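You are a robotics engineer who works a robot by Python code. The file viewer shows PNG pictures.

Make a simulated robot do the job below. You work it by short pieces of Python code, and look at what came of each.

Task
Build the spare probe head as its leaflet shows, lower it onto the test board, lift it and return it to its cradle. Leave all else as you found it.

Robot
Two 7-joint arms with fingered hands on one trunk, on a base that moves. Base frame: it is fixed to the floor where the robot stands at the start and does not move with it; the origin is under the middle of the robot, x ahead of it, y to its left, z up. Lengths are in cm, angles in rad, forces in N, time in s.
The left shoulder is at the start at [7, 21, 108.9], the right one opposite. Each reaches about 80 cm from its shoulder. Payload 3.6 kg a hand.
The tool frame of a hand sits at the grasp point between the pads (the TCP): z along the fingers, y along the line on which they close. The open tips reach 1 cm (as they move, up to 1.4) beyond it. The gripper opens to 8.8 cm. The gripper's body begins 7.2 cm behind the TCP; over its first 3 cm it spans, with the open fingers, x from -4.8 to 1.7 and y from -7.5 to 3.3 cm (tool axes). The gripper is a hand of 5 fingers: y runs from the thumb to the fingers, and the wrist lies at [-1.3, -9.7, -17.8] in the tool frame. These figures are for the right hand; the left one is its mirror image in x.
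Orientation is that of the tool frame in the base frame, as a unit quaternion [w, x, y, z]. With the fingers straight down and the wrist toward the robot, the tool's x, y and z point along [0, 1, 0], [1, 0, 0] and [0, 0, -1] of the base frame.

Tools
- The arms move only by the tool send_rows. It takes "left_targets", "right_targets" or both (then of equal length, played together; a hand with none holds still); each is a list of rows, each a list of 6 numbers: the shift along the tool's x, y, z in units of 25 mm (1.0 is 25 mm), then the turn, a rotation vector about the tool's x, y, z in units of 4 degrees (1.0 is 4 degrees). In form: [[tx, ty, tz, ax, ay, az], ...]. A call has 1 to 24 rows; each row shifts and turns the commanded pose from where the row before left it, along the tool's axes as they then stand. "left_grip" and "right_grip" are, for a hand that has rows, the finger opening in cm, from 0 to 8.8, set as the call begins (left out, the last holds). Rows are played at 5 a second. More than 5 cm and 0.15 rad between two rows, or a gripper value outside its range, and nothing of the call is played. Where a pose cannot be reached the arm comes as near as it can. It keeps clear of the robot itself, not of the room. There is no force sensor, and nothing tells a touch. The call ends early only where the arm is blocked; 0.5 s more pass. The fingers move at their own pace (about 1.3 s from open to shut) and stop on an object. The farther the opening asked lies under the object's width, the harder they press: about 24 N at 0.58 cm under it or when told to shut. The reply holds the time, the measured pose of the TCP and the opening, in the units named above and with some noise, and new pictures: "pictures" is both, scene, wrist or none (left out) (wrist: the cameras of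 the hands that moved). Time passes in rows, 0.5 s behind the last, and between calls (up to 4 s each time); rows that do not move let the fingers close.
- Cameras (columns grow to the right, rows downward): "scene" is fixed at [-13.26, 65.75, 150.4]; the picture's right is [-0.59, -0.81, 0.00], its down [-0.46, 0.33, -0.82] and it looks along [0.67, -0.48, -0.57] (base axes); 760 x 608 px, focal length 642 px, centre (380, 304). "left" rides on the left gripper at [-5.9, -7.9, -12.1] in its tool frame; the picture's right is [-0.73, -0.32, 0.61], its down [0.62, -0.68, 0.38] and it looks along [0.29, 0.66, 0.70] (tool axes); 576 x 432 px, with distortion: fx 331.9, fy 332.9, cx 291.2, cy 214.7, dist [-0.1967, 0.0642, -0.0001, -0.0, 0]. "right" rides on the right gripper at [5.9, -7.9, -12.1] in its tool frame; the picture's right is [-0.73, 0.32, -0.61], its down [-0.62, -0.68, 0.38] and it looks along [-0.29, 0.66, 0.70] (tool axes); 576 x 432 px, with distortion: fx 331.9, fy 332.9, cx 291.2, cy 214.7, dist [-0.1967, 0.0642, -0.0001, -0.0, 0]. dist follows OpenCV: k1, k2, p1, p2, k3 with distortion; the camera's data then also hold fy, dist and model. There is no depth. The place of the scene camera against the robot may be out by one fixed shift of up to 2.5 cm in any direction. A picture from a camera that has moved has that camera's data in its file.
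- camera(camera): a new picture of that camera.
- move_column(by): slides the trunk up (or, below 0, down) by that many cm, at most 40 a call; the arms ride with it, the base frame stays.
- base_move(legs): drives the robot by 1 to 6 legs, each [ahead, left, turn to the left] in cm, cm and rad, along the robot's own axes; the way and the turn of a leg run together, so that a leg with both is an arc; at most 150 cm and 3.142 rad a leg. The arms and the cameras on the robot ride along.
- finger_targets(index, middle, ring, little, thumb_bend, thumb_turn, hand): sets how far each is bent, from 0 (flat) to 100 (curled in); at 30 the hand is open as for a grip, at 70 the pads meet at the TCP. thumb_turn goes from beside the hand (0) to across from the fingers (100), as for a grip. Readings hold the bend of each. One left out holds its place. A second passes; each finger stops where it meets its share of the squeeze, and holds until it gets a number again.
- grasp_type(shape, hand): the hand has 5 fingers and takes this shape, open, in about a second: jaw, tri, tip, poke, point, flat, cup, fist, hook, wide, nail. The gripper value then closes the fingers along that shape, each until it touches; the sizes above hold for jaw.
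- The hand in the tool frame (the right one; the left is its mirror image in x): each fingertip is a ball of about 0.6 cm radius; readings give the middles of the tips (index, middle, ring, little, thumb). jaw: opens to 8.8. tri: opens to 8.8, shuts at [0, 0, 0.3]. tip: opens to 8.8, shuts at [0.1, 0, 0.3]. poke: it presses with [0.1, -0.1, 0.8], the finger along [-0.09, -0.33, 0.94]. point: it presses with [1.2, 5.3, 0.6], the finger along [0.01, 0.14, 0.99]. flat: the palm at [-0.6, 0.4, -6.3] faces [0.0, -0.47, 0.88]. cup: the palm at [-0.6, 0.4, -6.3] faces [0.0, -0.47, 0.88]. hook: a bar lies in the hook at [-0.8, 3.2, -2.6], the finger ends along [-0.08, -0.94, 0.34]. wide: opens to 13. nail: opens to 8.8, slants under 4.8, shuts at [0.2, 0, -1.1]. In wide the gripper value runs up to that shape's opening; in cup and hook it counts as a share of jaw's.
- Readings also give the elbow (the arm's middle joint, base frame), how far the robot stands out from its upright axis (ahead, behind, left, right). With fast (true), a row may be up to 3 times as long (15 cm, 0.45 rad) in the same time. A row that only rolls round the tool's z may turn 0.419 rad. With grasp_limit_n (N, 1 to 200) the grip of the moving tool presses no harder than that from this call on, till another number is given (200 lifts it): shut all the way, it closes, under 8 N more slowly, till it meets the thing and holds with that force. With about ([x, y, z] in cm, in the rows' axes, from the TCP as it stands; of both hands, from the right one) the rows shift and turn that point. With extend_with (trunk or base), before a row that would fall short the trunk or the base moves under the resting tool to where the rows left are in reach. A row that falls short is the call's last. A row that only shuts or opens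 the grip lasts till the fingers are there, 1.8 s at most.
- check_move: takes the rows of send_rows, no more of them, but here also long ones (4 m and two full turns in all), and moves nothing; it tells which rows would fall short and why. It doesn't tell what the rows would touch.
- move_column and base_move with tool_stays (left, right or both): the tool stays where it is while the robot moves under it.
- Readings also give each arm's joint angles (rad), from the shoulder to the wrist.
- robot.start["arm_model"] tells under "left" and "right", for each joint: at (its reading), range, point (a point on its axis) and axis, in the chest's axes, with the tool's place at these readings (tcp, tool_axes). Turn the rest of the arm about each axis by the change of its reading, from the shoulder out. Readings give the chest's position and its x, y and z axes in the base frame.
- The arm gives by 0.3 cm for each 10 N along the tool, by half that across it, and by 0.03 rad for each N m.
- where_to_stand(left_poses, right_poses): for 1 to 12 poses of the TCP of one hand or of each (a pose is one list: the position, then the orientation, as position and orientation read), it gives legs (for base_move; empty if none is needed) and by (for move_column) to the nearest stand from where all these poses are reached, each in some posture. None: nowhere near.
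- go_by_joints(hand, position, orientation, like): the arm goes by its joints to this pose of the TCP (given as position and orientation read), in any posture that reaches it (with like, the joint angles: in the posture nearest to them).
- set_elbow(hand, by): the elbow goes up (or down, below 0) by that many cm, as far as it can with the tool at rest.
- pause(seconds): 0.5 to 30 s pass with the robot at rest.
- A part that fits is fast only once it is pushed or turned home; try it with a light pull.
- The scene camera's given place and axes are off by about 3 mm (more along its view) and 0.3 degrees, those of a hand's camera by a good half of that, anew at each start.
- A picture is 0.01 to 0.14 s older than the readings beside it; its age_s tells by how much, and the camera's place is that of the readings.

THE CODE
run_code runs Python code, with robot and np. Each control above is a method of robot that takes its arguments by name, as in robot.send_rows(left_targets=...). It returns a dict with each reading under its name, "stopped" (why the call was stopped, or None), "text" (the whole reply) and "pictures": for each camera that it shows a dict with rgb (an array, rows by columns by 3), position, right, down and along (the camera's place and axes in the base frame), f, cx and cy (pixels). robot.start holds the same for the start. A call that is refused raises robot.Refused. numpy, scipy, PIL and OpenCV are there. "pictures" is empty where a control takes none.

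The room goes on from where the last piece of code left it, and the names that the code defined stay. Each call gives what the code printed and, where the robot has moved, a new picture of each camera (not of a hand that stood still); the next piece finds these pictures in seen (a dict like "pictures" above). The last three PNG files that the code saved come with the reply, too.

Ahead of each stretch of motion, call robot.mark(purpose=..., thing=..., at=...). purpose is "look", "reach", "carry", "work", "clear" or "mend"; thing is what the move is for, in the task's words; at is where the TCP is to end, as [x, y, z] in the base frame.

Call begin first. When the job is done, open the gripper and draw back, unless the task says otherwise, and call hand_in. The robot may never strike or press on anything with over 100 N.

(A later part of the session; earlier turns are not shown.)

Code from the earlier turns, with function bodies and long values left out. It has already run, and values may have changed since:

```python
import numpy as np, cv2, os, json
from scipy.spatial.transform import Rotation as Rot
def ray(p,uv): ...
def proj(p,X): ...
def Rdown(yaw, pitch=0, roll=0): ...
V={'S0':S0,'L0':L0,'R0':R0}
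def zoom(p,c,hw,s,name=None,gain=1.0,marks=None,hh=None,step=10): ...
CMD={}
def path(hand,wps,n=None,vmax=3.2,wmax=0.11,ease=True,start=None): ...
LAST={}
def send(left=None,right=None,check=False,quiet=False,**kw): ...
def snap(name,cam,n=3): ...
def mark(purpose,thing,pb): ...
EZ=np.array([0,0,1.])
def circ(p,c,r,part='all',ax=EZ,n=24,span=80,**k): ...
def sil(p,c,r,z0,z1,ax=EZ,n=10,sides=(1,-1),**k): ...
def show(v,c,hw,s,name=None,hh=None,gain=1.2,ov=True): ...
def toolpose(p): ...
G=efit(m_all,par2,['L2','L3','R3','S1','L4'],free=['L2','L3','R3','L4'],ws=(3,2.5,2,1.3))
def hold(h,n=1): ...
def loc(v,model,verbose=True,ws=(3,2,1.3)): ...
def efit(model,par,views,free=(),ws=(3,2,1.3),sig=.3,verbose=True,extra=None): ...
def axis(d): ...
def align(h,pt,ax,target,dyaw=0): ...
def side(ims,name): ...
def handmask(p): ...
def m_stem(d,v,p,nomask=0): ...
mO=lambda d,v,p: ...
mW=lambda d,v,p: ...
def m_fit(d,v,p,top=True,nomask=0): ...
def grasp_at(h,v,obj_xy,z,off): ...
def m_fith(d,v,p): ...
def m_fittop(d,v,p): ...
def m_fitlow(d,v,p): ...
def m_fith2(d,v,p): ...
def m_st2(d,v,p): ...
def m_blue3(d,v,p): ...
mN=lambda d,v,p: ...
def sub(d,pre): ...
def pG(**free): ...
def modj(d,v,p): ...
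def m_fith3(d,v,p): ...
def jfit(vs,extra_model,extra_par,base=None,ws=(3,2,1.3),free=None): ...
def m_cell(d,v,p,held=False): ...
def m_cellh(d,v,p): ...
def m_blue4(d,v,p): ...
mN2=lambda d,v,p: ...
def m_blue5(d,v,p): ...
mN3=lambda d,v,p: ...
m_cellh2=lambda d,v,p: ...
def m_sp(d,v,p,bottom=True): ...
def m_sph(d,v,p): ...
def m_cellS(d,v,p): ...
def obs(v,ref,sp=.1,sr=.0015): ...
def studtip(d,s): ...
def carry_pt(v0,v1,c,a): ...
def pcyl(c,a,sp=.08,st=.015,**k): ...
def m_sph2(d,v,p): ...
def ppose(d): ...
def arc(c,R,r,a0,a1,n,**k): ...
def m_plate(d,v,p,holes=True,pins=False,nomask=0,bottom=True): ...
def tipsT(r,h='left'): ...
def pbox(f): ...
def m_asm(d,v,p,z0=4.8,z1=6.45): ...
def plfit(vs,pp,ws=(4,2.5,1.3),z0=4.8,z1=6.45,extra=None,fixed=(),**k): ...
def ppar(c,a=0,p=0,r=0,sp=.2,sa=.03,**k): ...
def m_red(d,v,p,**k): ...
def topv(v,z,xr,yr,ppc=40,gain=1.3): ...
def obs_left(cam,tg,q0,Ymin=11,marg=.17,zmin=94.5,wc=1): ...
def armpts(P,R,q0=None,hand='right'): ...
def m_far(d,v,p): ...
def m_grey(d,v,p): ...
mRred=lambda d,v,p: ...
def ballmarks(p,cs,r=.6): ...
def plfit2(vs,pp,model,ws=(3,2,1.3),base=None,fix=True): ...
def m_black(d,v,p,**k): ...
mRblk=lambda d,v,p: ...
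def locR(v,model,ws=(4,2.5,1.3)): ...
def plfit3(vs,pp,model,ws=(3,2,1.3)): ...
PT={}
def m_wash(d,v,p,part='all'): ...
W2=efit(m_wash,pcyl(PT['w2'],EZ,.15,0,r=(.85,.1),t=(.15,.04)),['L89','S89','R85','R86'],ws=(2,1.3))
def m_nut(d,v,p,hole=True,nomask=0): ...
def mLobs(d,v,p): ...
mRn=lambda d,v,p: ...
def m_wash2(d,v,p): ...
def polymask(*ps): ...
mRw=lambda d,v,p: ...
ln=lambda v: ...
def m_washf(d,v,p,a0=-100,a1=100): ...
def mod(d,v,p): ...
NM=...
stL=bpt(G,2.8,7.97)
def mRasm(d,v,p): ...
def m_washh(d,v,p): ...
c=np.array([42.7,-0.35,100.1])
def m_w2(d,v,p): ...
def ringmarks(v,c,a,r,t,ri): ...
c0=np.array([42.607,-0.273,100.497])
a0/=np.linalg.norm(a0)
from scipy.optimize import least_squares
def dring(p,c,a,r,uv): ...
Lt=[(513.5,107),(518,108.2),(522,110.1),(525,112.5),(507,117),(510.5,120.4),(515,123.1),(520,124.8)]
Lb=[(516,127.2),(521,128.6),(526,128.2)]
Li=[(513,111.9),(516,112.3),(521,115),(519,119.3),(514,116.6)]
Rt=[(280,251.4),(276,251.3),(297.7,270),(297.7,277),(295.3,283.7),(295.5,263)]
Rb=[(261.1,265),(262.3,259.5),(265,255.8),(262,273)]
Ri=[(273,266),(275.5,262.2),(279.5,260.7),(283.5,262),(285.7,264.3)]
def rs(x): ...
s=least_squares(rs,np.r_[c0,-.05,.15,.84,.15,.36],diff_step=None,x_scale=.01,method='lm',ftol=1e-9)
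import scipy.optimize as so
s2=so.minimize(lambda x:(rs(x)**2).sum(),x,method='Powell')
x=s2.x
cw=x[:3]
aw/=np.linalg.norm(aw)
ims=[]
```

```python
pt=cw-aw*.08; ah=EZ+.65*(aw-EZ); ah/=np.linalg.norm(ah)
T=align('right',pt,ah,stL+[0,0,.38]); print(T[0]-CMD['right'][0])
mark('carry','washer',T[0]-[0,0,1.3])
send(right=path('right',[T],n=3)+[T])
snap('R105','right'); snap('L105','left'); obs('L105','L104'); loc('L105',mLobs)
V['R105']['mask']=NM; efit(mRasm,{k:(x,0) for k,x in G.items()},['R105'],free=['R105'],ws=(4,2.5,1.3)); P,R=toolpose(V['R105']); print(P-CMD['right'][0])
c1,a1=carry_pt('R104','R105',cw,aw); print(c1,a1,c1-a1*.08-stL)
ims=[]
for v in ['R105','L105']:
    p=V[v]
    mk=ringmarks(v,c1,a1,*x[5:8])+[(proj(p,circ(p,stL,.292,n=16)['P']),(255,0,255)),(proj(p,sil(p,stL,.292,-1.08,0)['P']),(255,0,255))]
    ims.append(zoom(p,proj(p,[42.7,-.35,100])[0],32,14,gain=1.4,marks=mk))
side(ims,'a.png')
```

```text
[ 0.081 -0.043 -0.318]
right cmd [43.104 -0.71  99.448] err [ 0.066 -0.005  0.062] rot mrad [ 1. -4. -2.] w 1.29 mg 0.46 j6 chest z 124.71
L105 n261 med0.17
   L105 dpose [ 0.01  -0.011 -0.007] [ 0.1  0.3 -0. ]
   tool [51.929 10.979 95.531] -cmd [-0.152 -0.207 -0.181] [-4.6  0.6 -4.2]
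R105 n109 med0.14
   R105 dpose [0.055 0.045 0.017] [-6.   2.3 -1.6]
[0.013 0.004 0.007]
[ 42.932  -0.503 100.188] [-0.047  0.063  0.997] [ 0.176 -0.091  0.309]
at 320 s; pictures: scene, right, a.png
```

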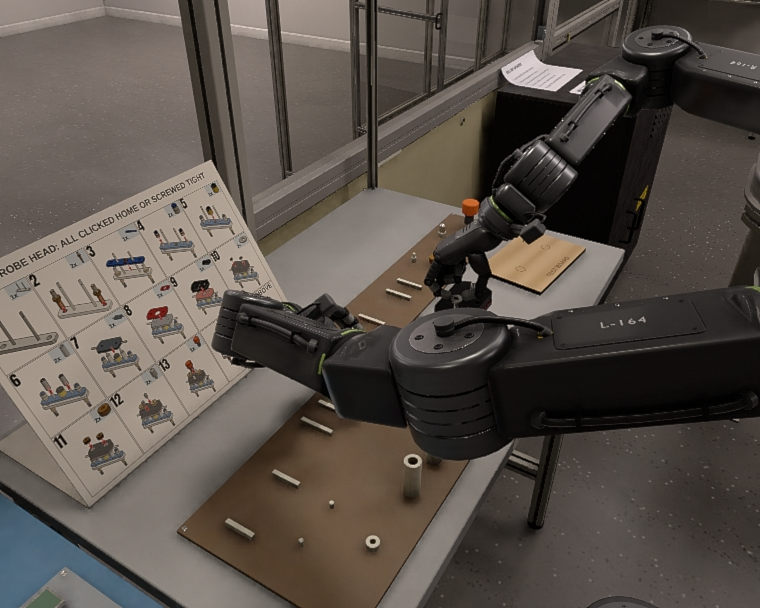

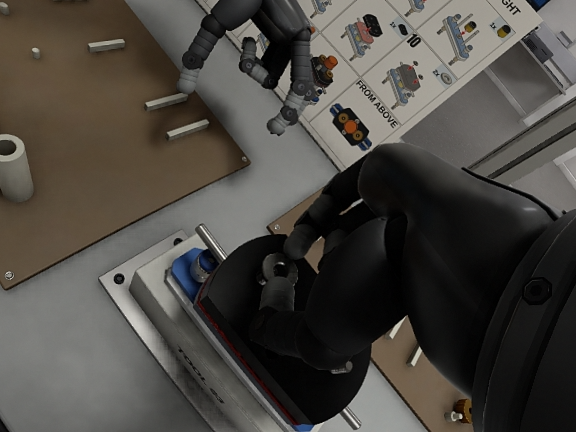

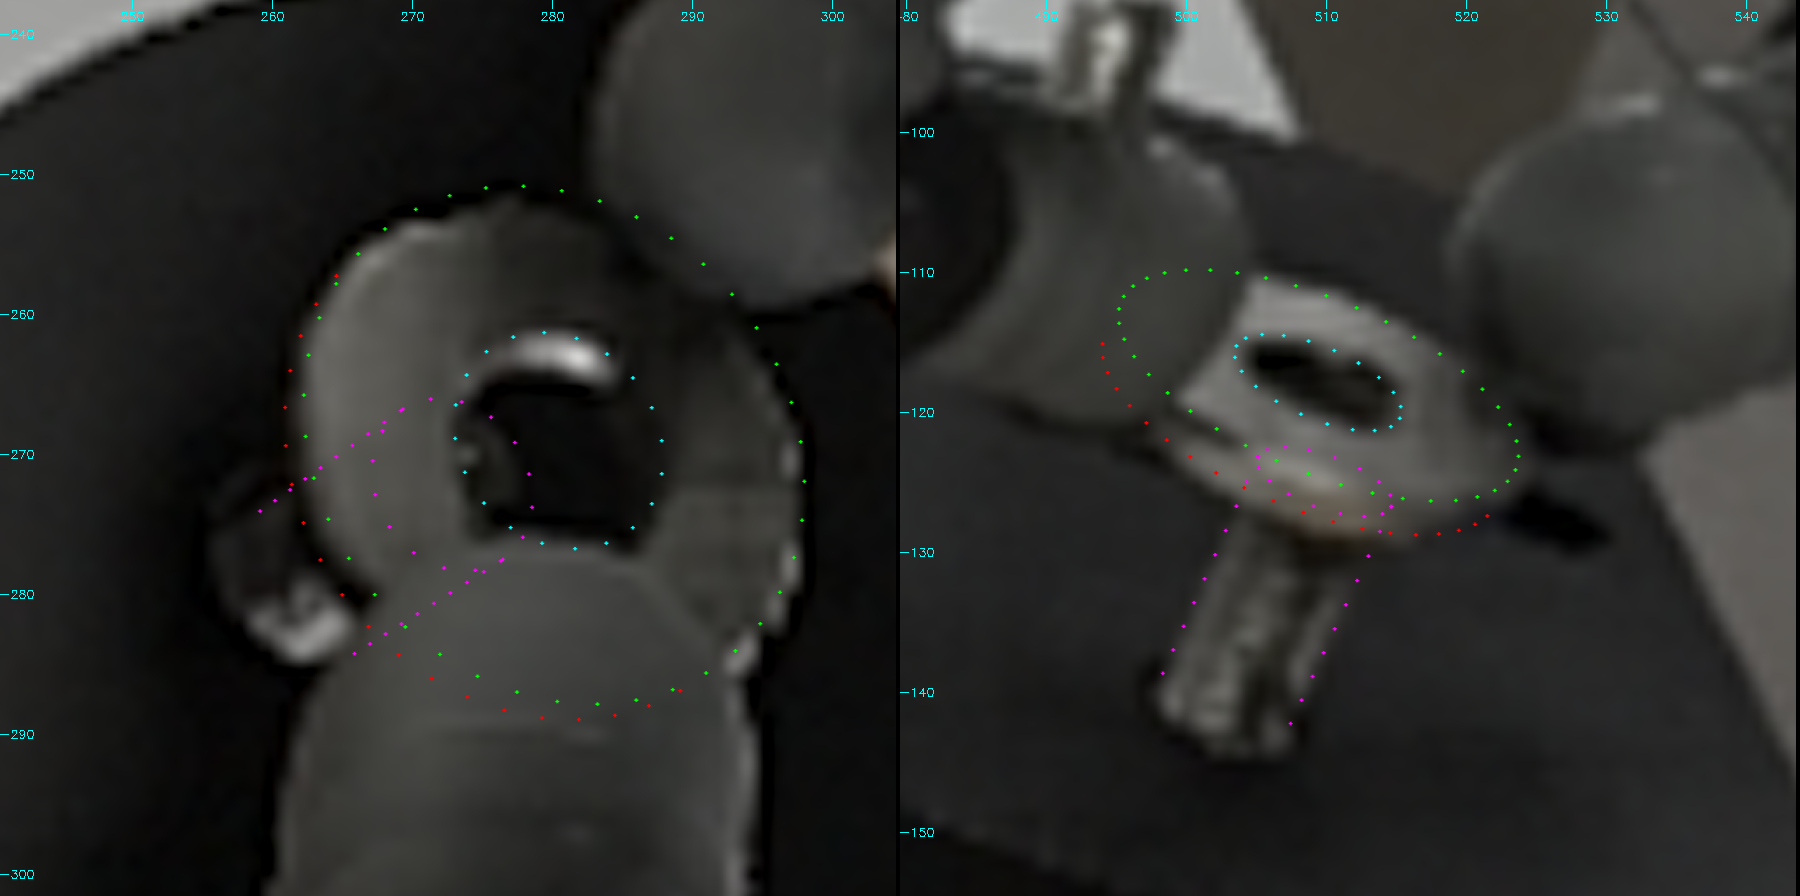

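```python
def wcheck(vr,vl,refl,tgt,c,a,ref):
    snap(vr,'right'); snap(vl,'left'); obs(vl,refl); loc(vl,mLobs,verbose=False)
    V[vr]['mask']=NM; efit(mRasm,{k:(x,0) for k,x in G.items()},[vr],free=[vr],ws=(4,2.5,1.3),verbose=False); P,R=toolpose(V[vr]); print('tool-cmd',P-CMD['right'][0])
    c1,a1=carry_pt(ref,vr,c,a); print(c1,a1,'off',c1-a1*.08-tgt)
    ims=[]
    for v in [vr,vl]:
        p=V[v]
        mk=ringmarks(v,c1,a1,.86,.16,.365)+[(proj(p,circ(p,tgt,.292,n=16)['P']),(255,0,255)),(proj(p,sil(p,tgt,.292,-1.08,0)['P']),(255,0,255))]
        ims.append(zoom(p,proj(p,tgt)[0],32,14,gain=1.4,marks=mk))
    side(ims,'a.png'); return c1,a1
T=(CMD['right'][0]+[-.17,.09,-.1],CMD['right'][1])
send(right=[T,T])
c2,a2=wcheck('R106','L106','L105',stL,cw,aw,'R104')
```

```text
right cmd [42.934 -0.62  99.348] err [-0.114 -0.079 -0.008] rot mrad [ 4. -4. -2.] w 1.19 mg 0.46 j6 chest z 124.72
tool-cmd [-0.022  0.008  0.042]
[ 42.727  -0.413 100.124] [-0.048  0.058  0.997] off [-0.03  -0.001  0.245]
at 321 s; pictures: scene, a.png
```

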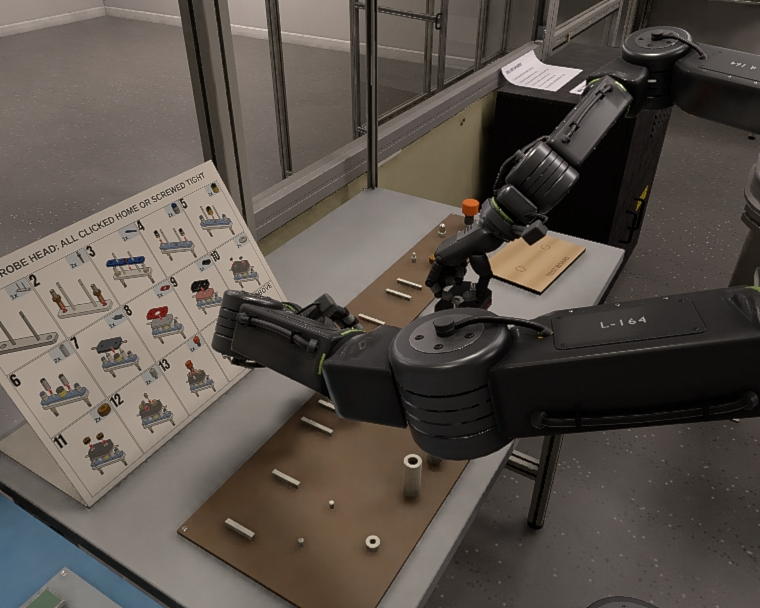

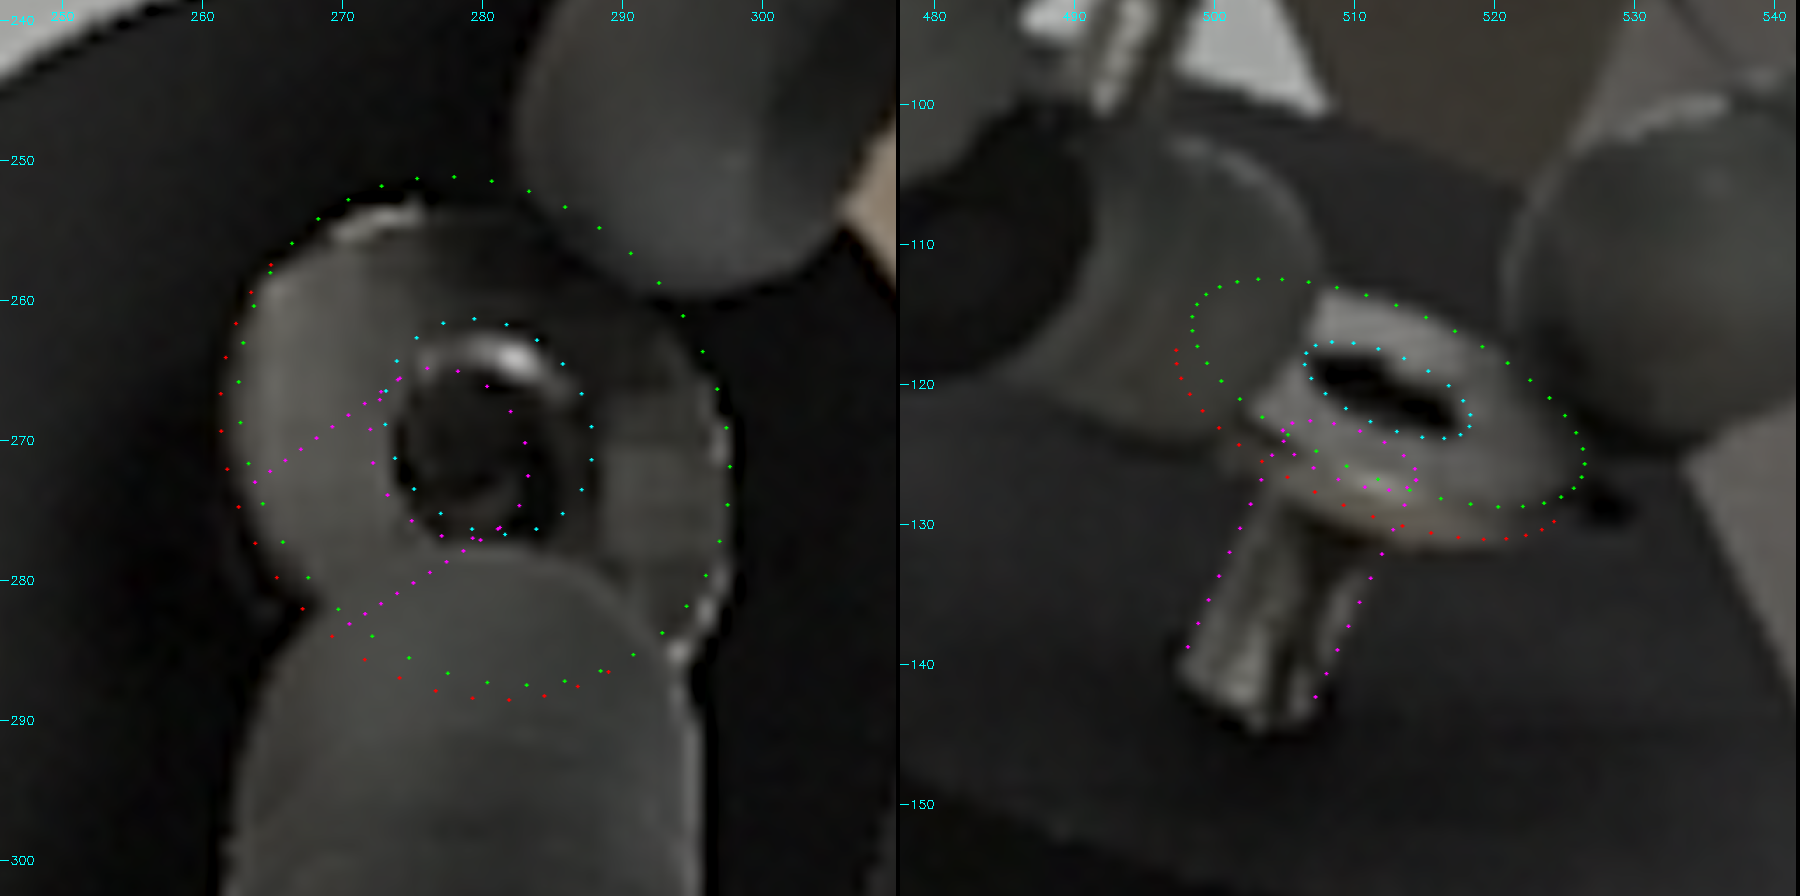

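```python
P0,Rw=CMD['right']
T1=(P0+[.06,.02,-.12],Rw); T2=(P0+[.06,.02,-.75],Rw)
send(right=[T1]+path('right',[T2],n=3,ease=False,start=T1))
c2,a2=wcheck('R107','L107','L106',stL,cw,aw,'R104')
```

```text
right cmd [42.994 -0.6   98.598] err [0.04  0.104 0.032] rot mrad [ 1. -4. -2.] w 1.19 mg 0.47 j6 chest z 124.72
tool-cmd [-0.036  0.034  0.029]
[42.772 -0.367 99.362] [-0.048  0.058  0.997] off [ 0.015  0.045 -0.518]
at 322 s; pictures: scene, right, a.png
```

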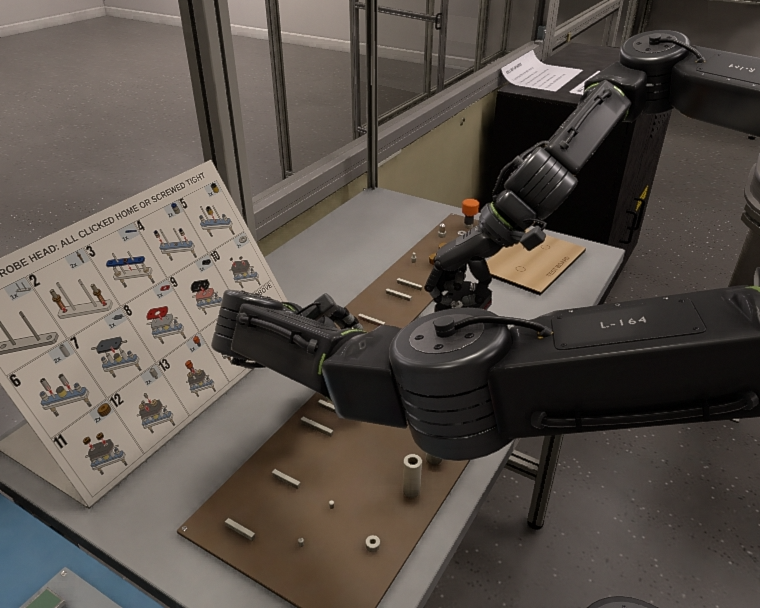

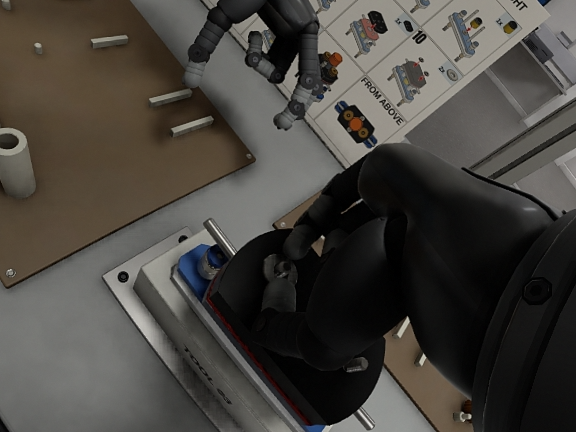

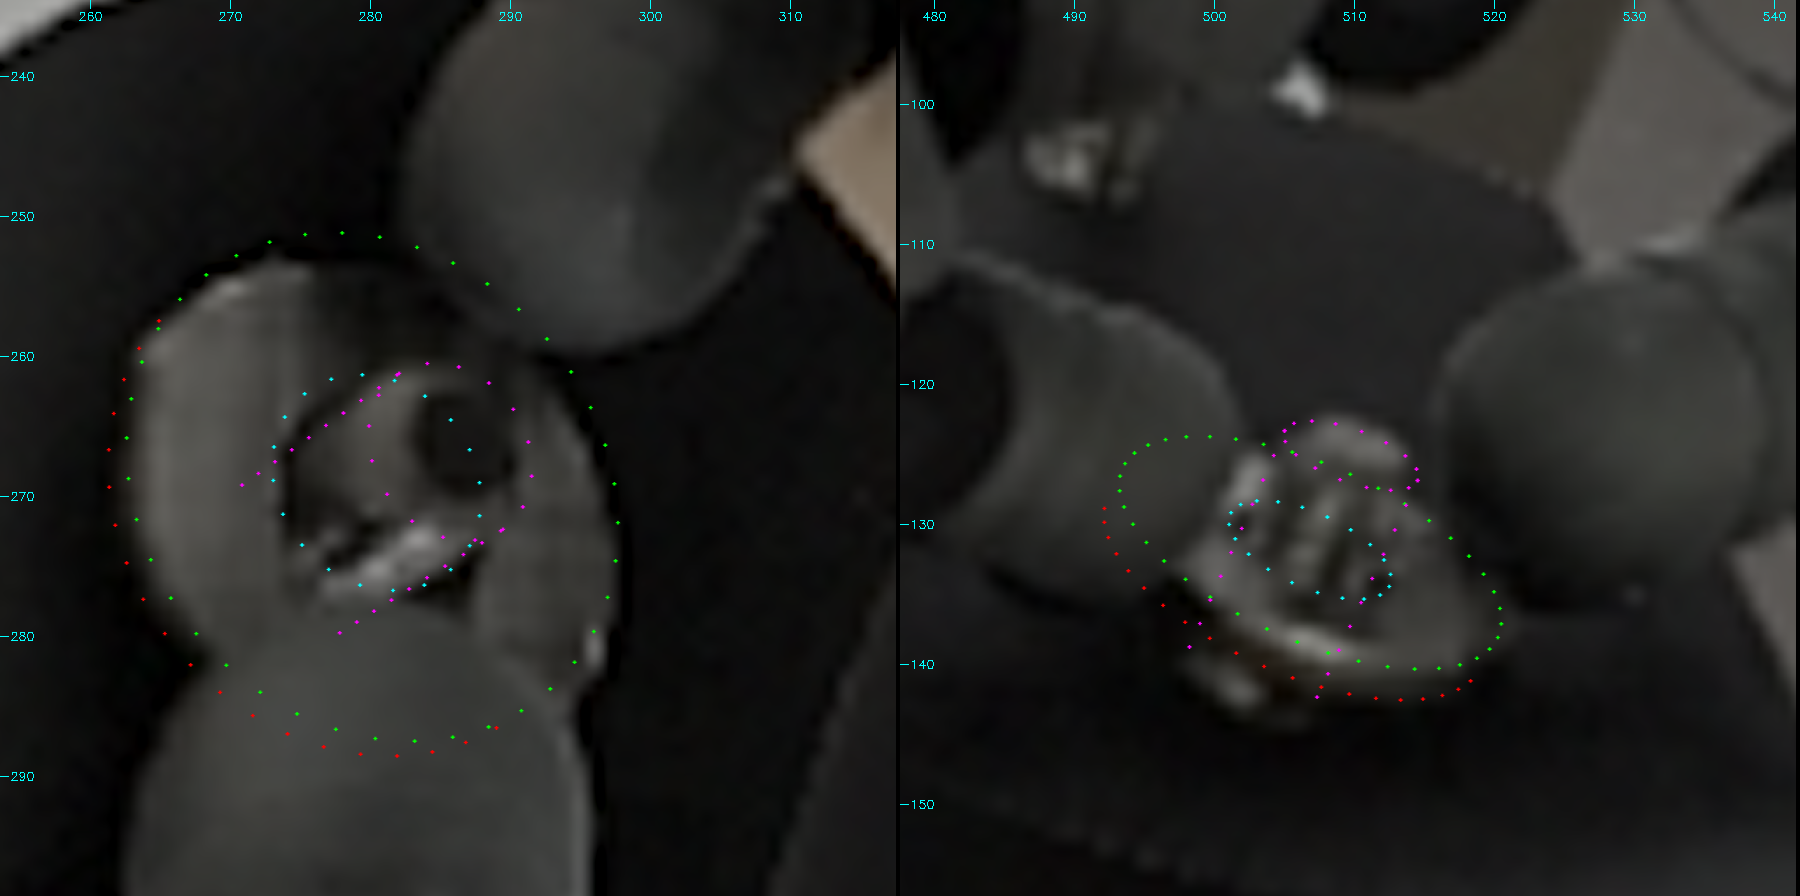

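```python
P0,Rw=CMD['right']
T1=(P0+[0,-.02,-.35],Rw)
send(right=path('right',[T1],n=2,ease=False),quiet=True)
mark('clear','washer',T1[0]+[0,0,3.5])
send(right=hold('right',2)+path('right',[(T1[0]+[0,0,3.5],Rw)],n=4),right_grip=2.7)
snap('R108','right'); snap('L108','left'); obs('L108','L107'); loc('L108',mLobs,verbose=False)
V['R108']['mask']=NM; efit(mRasm,{k:(x,0) for k,x in G.items()},['R108'],free=['R108'],ws=(4,2.5,1.3),verbose=False)
side([show('R108',stL,60,7,ov=False),show('L108',stL+[0,0,2],80,6,ov=False,gain=1.6)],'a.png')
print(LAST['right_fingertips'],LAST['right_bend'])
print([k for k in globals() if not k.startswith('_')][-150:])
```

```text
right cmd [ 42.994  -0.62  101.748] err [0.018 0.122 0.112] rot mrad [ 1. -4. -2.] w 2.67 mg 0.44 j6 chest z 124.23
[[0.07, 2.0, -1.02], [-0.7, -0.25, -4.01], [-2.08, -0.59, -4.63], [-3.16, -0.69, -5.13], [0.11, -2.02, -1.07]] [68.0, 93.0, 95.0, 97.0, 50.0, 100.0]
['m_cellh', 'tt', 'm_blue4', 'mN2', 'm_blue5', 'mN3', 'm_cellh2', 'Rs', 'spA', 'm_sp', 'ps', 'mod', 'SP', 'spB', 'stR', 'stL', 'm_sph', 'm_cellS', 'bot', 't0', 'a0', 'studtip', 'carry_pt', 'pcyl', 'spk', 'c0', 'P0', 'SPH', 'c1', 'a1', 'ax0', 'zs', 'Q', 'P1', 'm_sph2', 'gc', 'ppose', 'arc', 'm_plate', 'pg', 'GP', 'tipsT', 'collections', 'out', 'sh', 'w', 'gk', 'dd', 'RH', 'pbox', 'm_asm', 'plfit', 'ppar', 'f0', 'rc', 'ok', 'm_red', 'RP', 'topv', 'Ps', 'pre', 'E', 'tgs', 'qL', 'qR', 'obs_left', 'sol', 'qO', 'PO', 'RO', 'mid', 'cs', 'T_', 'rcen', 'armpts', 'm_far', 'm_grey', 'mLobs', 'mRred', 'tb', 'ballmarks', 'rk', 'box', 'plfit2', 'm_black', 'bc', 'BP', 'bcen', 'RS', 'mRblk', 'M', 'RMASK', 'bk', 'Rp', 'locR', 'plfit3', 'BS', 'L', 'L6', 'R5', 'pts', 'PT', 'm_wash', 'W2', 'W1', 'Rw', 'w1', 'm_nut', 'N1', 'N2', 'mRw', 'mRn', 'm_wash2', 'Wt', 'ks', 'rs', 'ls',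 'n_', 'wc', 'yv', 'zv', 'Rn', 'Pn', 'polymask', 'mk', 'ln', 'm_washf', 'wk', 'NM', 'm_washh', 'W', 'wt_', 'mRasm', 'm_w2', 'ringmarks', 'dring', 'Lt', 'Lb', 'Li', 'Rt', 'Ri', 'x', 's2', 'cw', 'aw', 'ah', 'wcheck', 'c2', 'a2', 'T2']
at 325 s; pictures: scene, right, a.png
```

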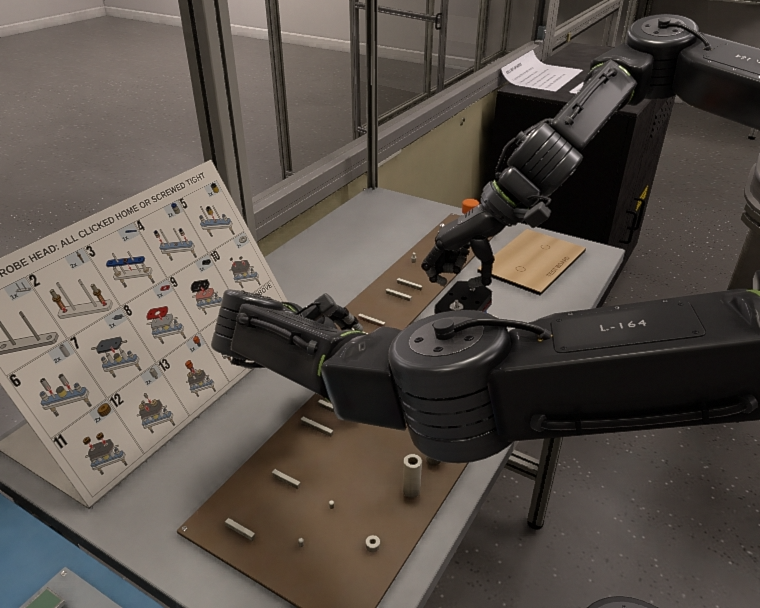

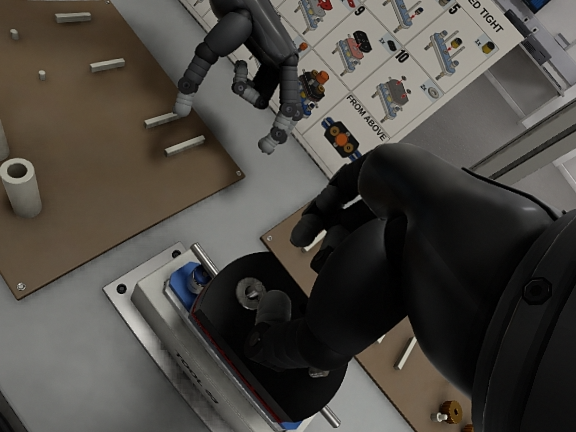

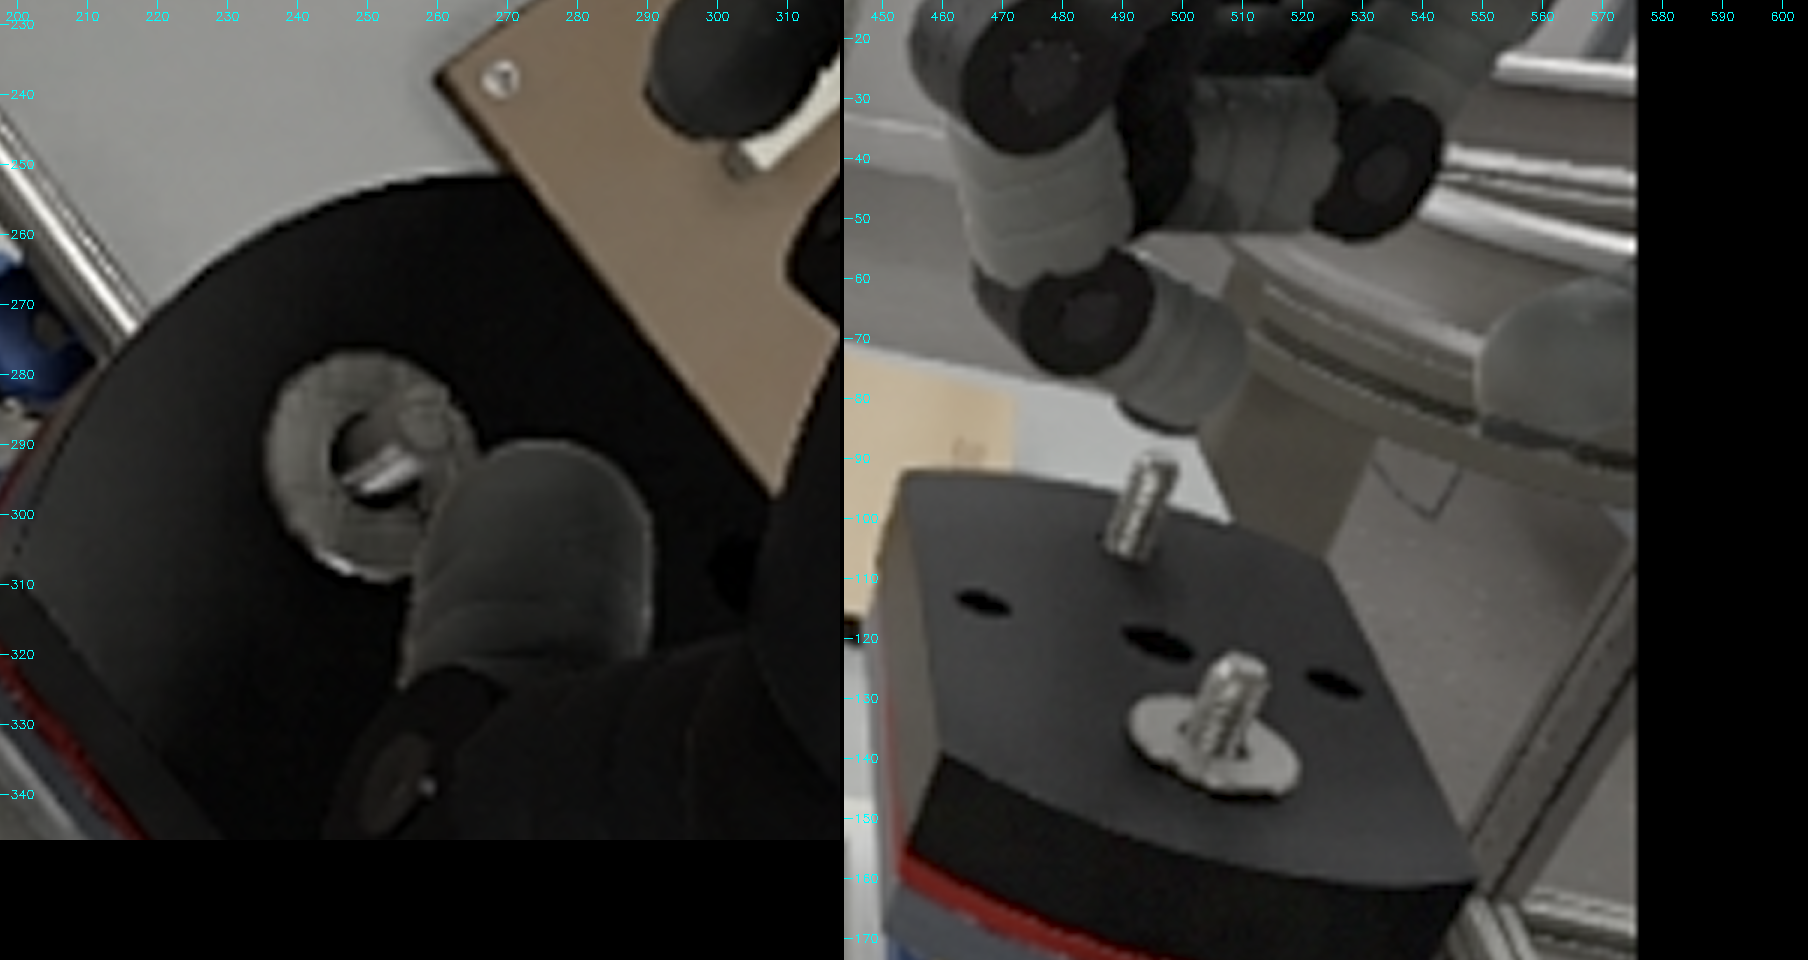

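```python
for k in list(V)[-32:]:
    p=V[k]
    if p['cam']!='scene': print(k,p['cmd'][0].round(2),p['rd'].get('right_shape'),p['rd'].get('right_gripper_width'))
    else: print(k)
print(PT)
print(W2)
```

```text
S94
R95 [ 64.22 -26.46  87.48] nail 2.27
L95 [52.08 11.19 95.71] nail 2.27
S95
R96 [ 64.08 -26.48  87.37] nail 1.07
L96 [52.08 11.19 95.71] nail 1.07
R97 [ 63.52 -26.07  89.9 ] tri 7.76
L97 [52.08 11.19 95.71] tri 7.76
S97
R98 [ 63.5  -26.14  87.98] tri 2.08
L98 [52.08 11.19 95.71] tri 2.08
R99 [ 63.5  -26.14  87.85] tri 1.12
L99 [52.08 11.19 95.71] tri 1.12
R100 [ 63.5  -26.14  89.45] tri 1.0
L100 [52.08 11.19 95.71] tri 1.0
S100
R101 [ 61.94 -29.26  87.  ] nail 2.78
L101 [52.08 11.19 95.71] nail 2.78
R102 [ 61.84 -29.22  85.95] nail 1.43
L102 [52.08 11.19 95.71] nail 1.43
R103 [ 61.84 -29.22  87.55] nail 1.32
L103 [52.08 11.19 95.71] nail 1.32
R104 [43.02 -0.67 99.77] nail 1.32
L104 [52.08 11.19 95.71] nail 1.32
R105 [43.1  -0.71 99.45] nail 1.29
L105 [52.08 11.19 95.71] nail 1.29
R106 [42.93 -0.62 99.35] nail 1.19
L106 [52.08 11.19 95.71] nail 1.19
R107 [42.99 -0.6  98.6 ] nail 1.19
L107 [52.08 11.19 95.71] nail 1.19
R108 [ 42.99  -0.62 101.75] nail 2.67
L108 [52.08 11.19 95.71] nail 2.67
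{'w1': array([ 63.462, -26.136,  87.769]), 'w1peg': array([ 63.432, -26.14 ,  88.501]), 'w2': array([ 60.471, -41.202,  86.79 ]), 'n1': array([ 59.446, -27.644,  88.175]), 'n2': array([ 59.852, -32.191,  88.256]), 'peg2': array([ 57.425, -26.104,  88.507]), 'p1': array([ 63.574, -38.212,  89.481]), 'p2': array([ 57.585, -38.215,  89.55 ]), 'knob': array([ 60.669, -44.853,  92.176])}
{'x': np.float64(60.49303980977755), 'y': np.float64(-41.175539937627576), 'z': np.float64(86.836561823659), 'tx': np.float64(0.0), 'ty': np.float64(0.0), 'r': np.float64(0.8523360622935486), 't': np.float64(0.1123639023668873)}
at 325 s; pictures: none, as the robot has not moved
```

```python
side([show('L101',np.array([61.8,-31,90]),55,8,ov=False,gain=1.8),show('L108',np.array([60.5,-38,88]),55,8,ov=False,gain=1.4)],'a.png')
print([k for k in V if k.startswith('R')][-25:])
ims=[]
for k in ['R92','R93','R94','R95','R97','R101','R103']:
    if k in V: print(k,V[k]['cmd'][0],proj(V[k],PT['w2']))
side([V['R93']['rgb'],V['R101']['rgb'],V['R103']['rgb']],'b.png')
side([show('S100',np.array([61.8,-33,90]),45,10,ov=False,gain=1.5),show('S95',np.array([61.8,-33,90]),45,10,ov=False,gain=1.5)],'c.png')
```

```text
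['R82', 'R85', 'R86', 'R87', 'R88', 'R89', 'R90', 'R91', 'R92', 'R93', 'R94', 'R95', 'R96', 'R97', 'R98', 'R99', 'R100', 'R101', 'R102', 'R103', 'R104', 'R105', 'R106', 'R107', 'R108']
R92 [ 63.503 -26.03   90.3  ] [[397.795 443.545]]
R93 [ 63.503 -26.03   90.3  ] [[396.405 442.188]]
R94 [ 63.273 -25.789  89.072] [[170.026 626.152]]
R95 [ 64.216 -26.457  87.479] [[174.642 681.593]]
R97 [ 63.52 -26.07  89.9 ] [[401.023 441.356]]
R101 [ 61.935 -29.257  87.   ] [[390.464 479.764]]
R103 [ 61.844 -29.219  87.55 ] [[380.557 471.508]]
at 325 s; pictures: a.png, b.png, c.png
```

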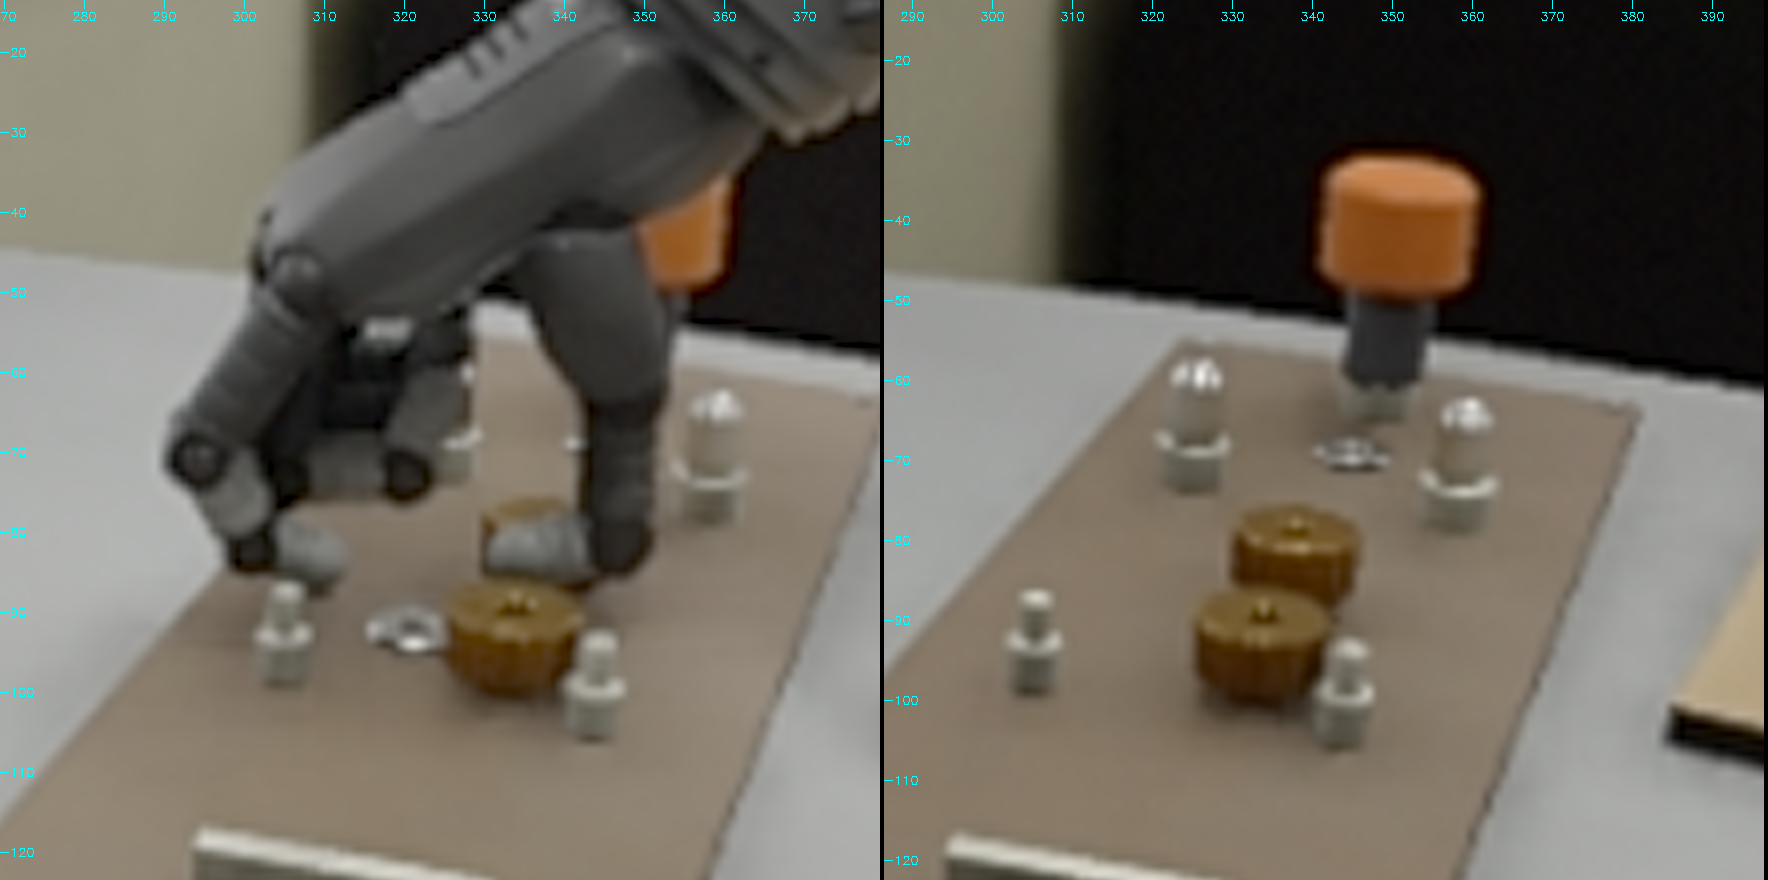

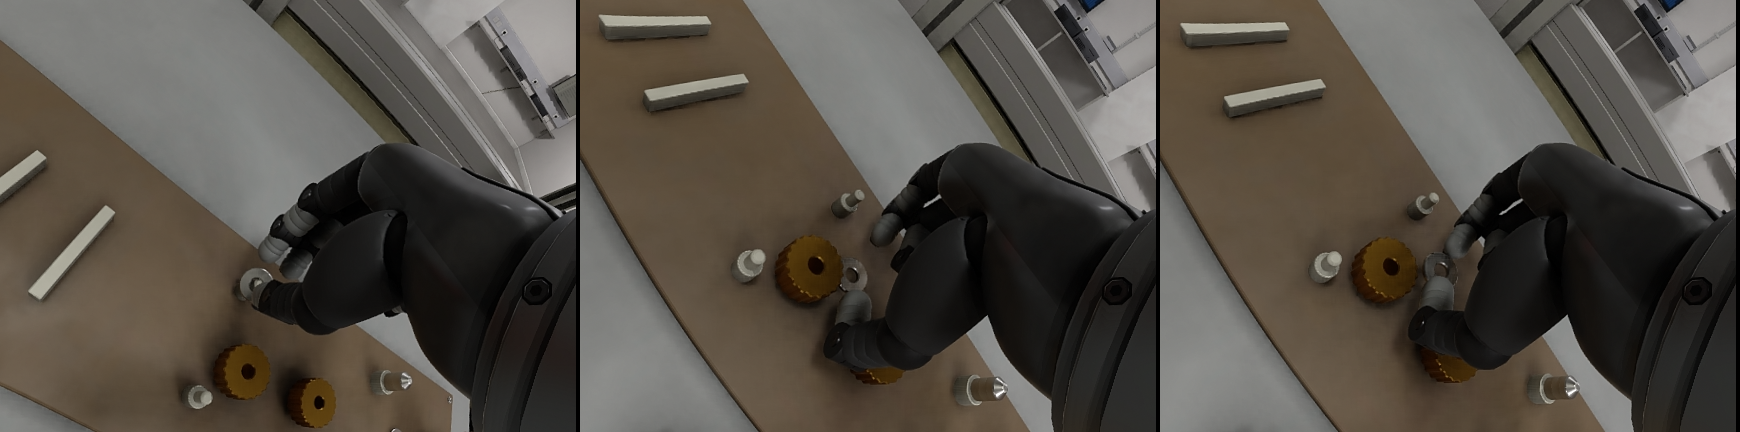

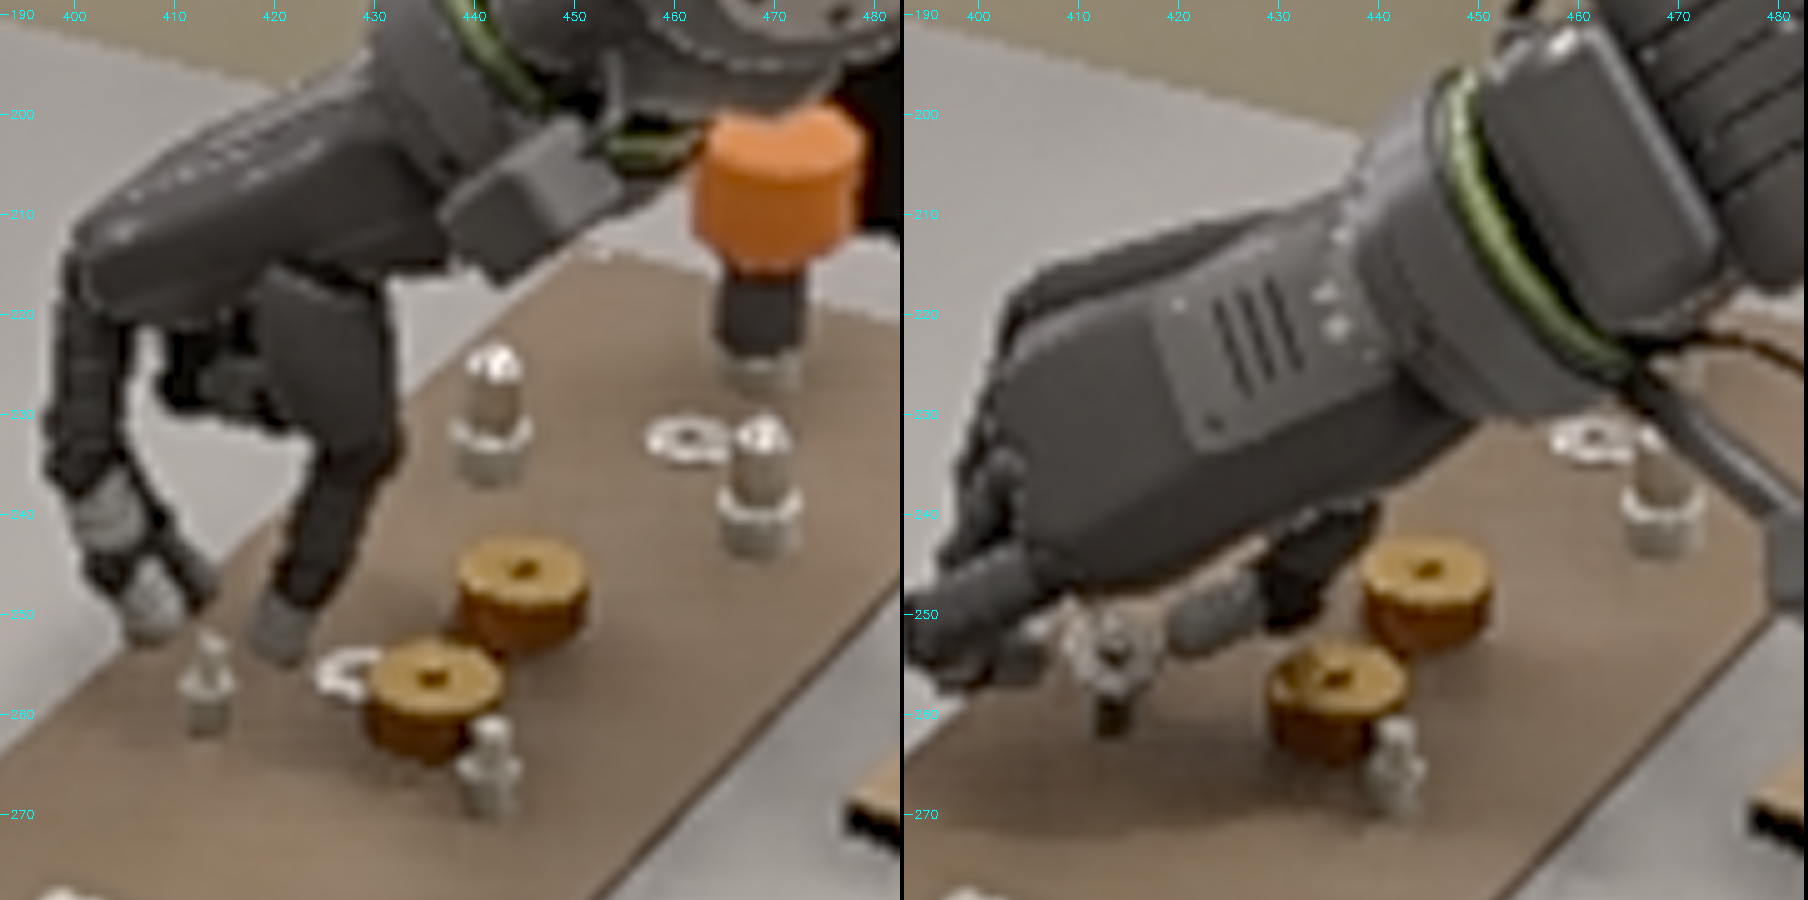

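```python
P1_,R1_=toolpose(V['R101']); print(P1_,Rot.from_matrix(R1_@Rdown(0).T).as_rotvec()*57.3)
def tl(uv,x0,v='L101'):
    p=V[v]; o=R1_.T@(p['position']-P1_); d=R1_.T@ray(p,[uv])[0]; t=(x0-o[0])/d[0]; return (o+t*d).round(2)
HJ=dict(it=tl((309.5,83),.1),idip=tl((301,81),.3),ipip=tl((294,70.5),.5),imcp=tl((306.5,48),.9),
 tt=tl((334,82),.1),tip=tl((346.5,81),.1),tmcp=tl((347,65),.1),tb=tl((342,46),.1),
 mdip=tl((320.5,72.5),-.75),mpip=tl((305,73),-.75),mt=tl((324,62),-.7),pl=tl((318,53),0),pl2=tl((336,44),0),pl3=tl((362,31),0))
for k,v in HJ.items(): print(k,v)
print(V['L101']['rd']['right_fingertips'])
```

```text
[ 61.928 -29.229  86.96 ] [ 0.258 -0.366 22.419]
it [ 0.1   1.78 -1.3 ]
idip [ 0.3   3.13 -1.7 ]
ipip [ 0.5   4.25 -3.43]
imcp [ 0.9   2.55 -6.96]
tt [ 0.1  -2.04 -1.52]
tip [ 0.1  -3.99 -1.73]
tmcp [ 0.1  -3.79 -4.29]
tb [ 0.1  -2.73 -7.15]
mdip [-0.75  0.06 -2.7 ]
mpip [-0.75  2.47 -2.59]
mt [-0.7  -0.36 -4.4 ]
pl [ 0.    0.73 -5.98]
pl2 [ 0.   -1.83 -7.39]
pl3 [ 0.   -5.46 -9.42]
[[0.16, 2.04, -1.06], [-0.74, -0.31, -4.02], [-2.1, -0.66, -4.63], [-3.1, -0.7, -5.18], [0.09, -1.99, -1.17]]
at 325 s; pictures: none, as the robot has not moved
```

```python
def caps(ch,n=7):
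    o=[]
    for (a,ra),(b,rb) in zip(ch[:-1],ch[1:]):
        for t in np.linspace(0,1,n): o.append(np.r_[np.array(a)*(1-t)+np.array(b)*t,ra*(1-t)+rb*t])
    return o
CUR=caps([((-.8,2.8,-6.7),.9),((-.75,2.5,-2.35),.72),((-.75,.1,-2.43),.7),((-.7,-.3,-4),.6)])+caps([((-2.4,2.7,-6.7),.9),((-2.2,2.2,-2.7),.72),((-2.1,-.1,-3),.7),((-2.1,-.65,-4.6),.6)])+caps([((-3.9,2,-7),.9),((-3.6,1.7,-3.7),.72),((-3.3,-.1,-3.9),.7),((-3.15,-.7,-5.15),.6)])
PALM=[np.r_[x,y,-5.7+(y-.73)*.555-1.4,1.2] for x in np.linspace(-3.6,.5,6) for y in np.linspace(-6,2,12)]
HN=np.array(caps([((.1,2,-1.03),.6),((.3,3.2,-1.43),.7),((.5,4.3,-3.15),.75),((.9,2.6,-6.7),.9)])+caps([((.1,-2,-1.12),.65),((.1,-3.95,-1.45),.75),((.1,-3.75,-4),.9),((.1,-3.3,-5.2),1.35),((.1,-2.7,-6.9),1.5)])+CUR+PALM)
def cyld(S,c,r,z0,z1):
    dr=np.hypot(S[:,0]-c[0],S[:,1]-c[1])-r; dz=np.maximum(z0-S[:,2],S[:,2]-z1)
    return (np.where((dr>0)&(dz>0),np.hypot(dr,dz),np.maximum(dr,dz))-S[:,3])
OBS=dict(kh=(PT['knob'],1.6,90.1,92.2),ks=(PT['knob'],.85,86.7,90.1),p1=(PT['p1'],.6,86.7,89.3),p1h=(PT['p1'],.92,86.7,87.7),p2=(PT['p2'],.6,86.7,89.3),p2h=(PT['p2'],.92,86.7,87.7),n2=(PT['n2'],1.3,86.7,88.25),n1=(PT['n1'],1.3,86.7,88.25))
def clr(H,P,R,O=None):
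    S=np.c_[H[:,:3]@R.T+P,H[:,3]]; o={k:cyld(S,*v).min() for k,v in (O or OBS).items()}; k=min(o,key=o.get); return o[k],k
w2=np.array([60.48,-41.19,86.7])
print(Rdown(0,0,20)@[-1,0,0])
for roll in [0,10,15,20,25,30,35,40]:
    row=[]
    for yaw in range(-40,100,10):
        R=Rdown(yaw,0,-roll) if (Rdown(0,0,-20)@[-1,0,0])[2]>0 else Rdown(yaw,0,roll)
        P=w2+[0,0,.6]-R@[.12,0,-1.07]
        c,k=clr(HN,P,R); row.append('%5.2f%-3s'%(c,k))
    print(roll,' '.join(row))
print(list(range(-40,100,10)))
```

```text
[ 0.    -0.94  -0.342]
0 -1.64kh  -1.61kh  -1.71kh  -1.37kh  -1.46kh  -1.65kh  -1.65kh  -1.23kh  -0.98p1  -0.52p1  -1.04kh  -1.56kh  -2.10kh  -2.24kh 
10 -1.48kh  -1.74kh  -1.74kh  -1.33kh  -1.35kh  -1.42kh  -1.19kh  -0.96p1  -0.94p1  -0.38p1h -0.25kh  -0.82kh  -1.41kh  -1.99kh 
15 -1.59kh  -1.60kh  -1.60kh  -1.47kh  -1.28kh  -1.17kh  -0.95kh  -1.10p1  -0.81p1  -0.37p1h  0.10kh  -0.47kh  -1.06kh  -1.66kh 
20 -1.52kh  -1.66kh  -1.49kh  -1.18kh  -0.97kh  -0.86kh  -0.71kh  -1.18p1  -0.71p1  -0.35p1h  0.13p1h -0.13kh  -0.72kh  -1.34kh 
25 -1.41kh  -1.45kh  -1.17kh  -0.85kh  -0.64kh  -0.53kh  -0.71p1  -1.26p1  -0.61p1  -0.34p1h  0.15p1h -0.04ks  -0.64ks  -1.27ks 
30 -1.20kh  -1.11kh  -0.82kh  -0.50kh  -0.29kh  -0.55p1  -0.82p1  -1.17p1  -0.65p1h -0.32p1h  0.17p1h -0.02ks  -0.61ks  -1.25ks 
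35 -1.16p2  -1.18p2  -0.82p2  -0.42p2  -0.29p1  -0.70p1  -0.91p1  -1.08p1  -0.69p1h -0.29p1h  0.18p1h  0.00ks  -0.59ks  -1.22ks 
40 -1.15p2  -1.26p2  -0.96p2  -0.63p2  -0.53p1  -0.81p1  -1.02p1  -1.04p1  -0.68p1h -0.27p1h  0.19p1h  0.02ks  -0.57ks  -1.20ks 
[-40, -30, -20, -10, 0, 10, 20, 30, 40, 50, 60, 70, 80, 90]
at 325 s; pictures: none, as the robot has not moved
```

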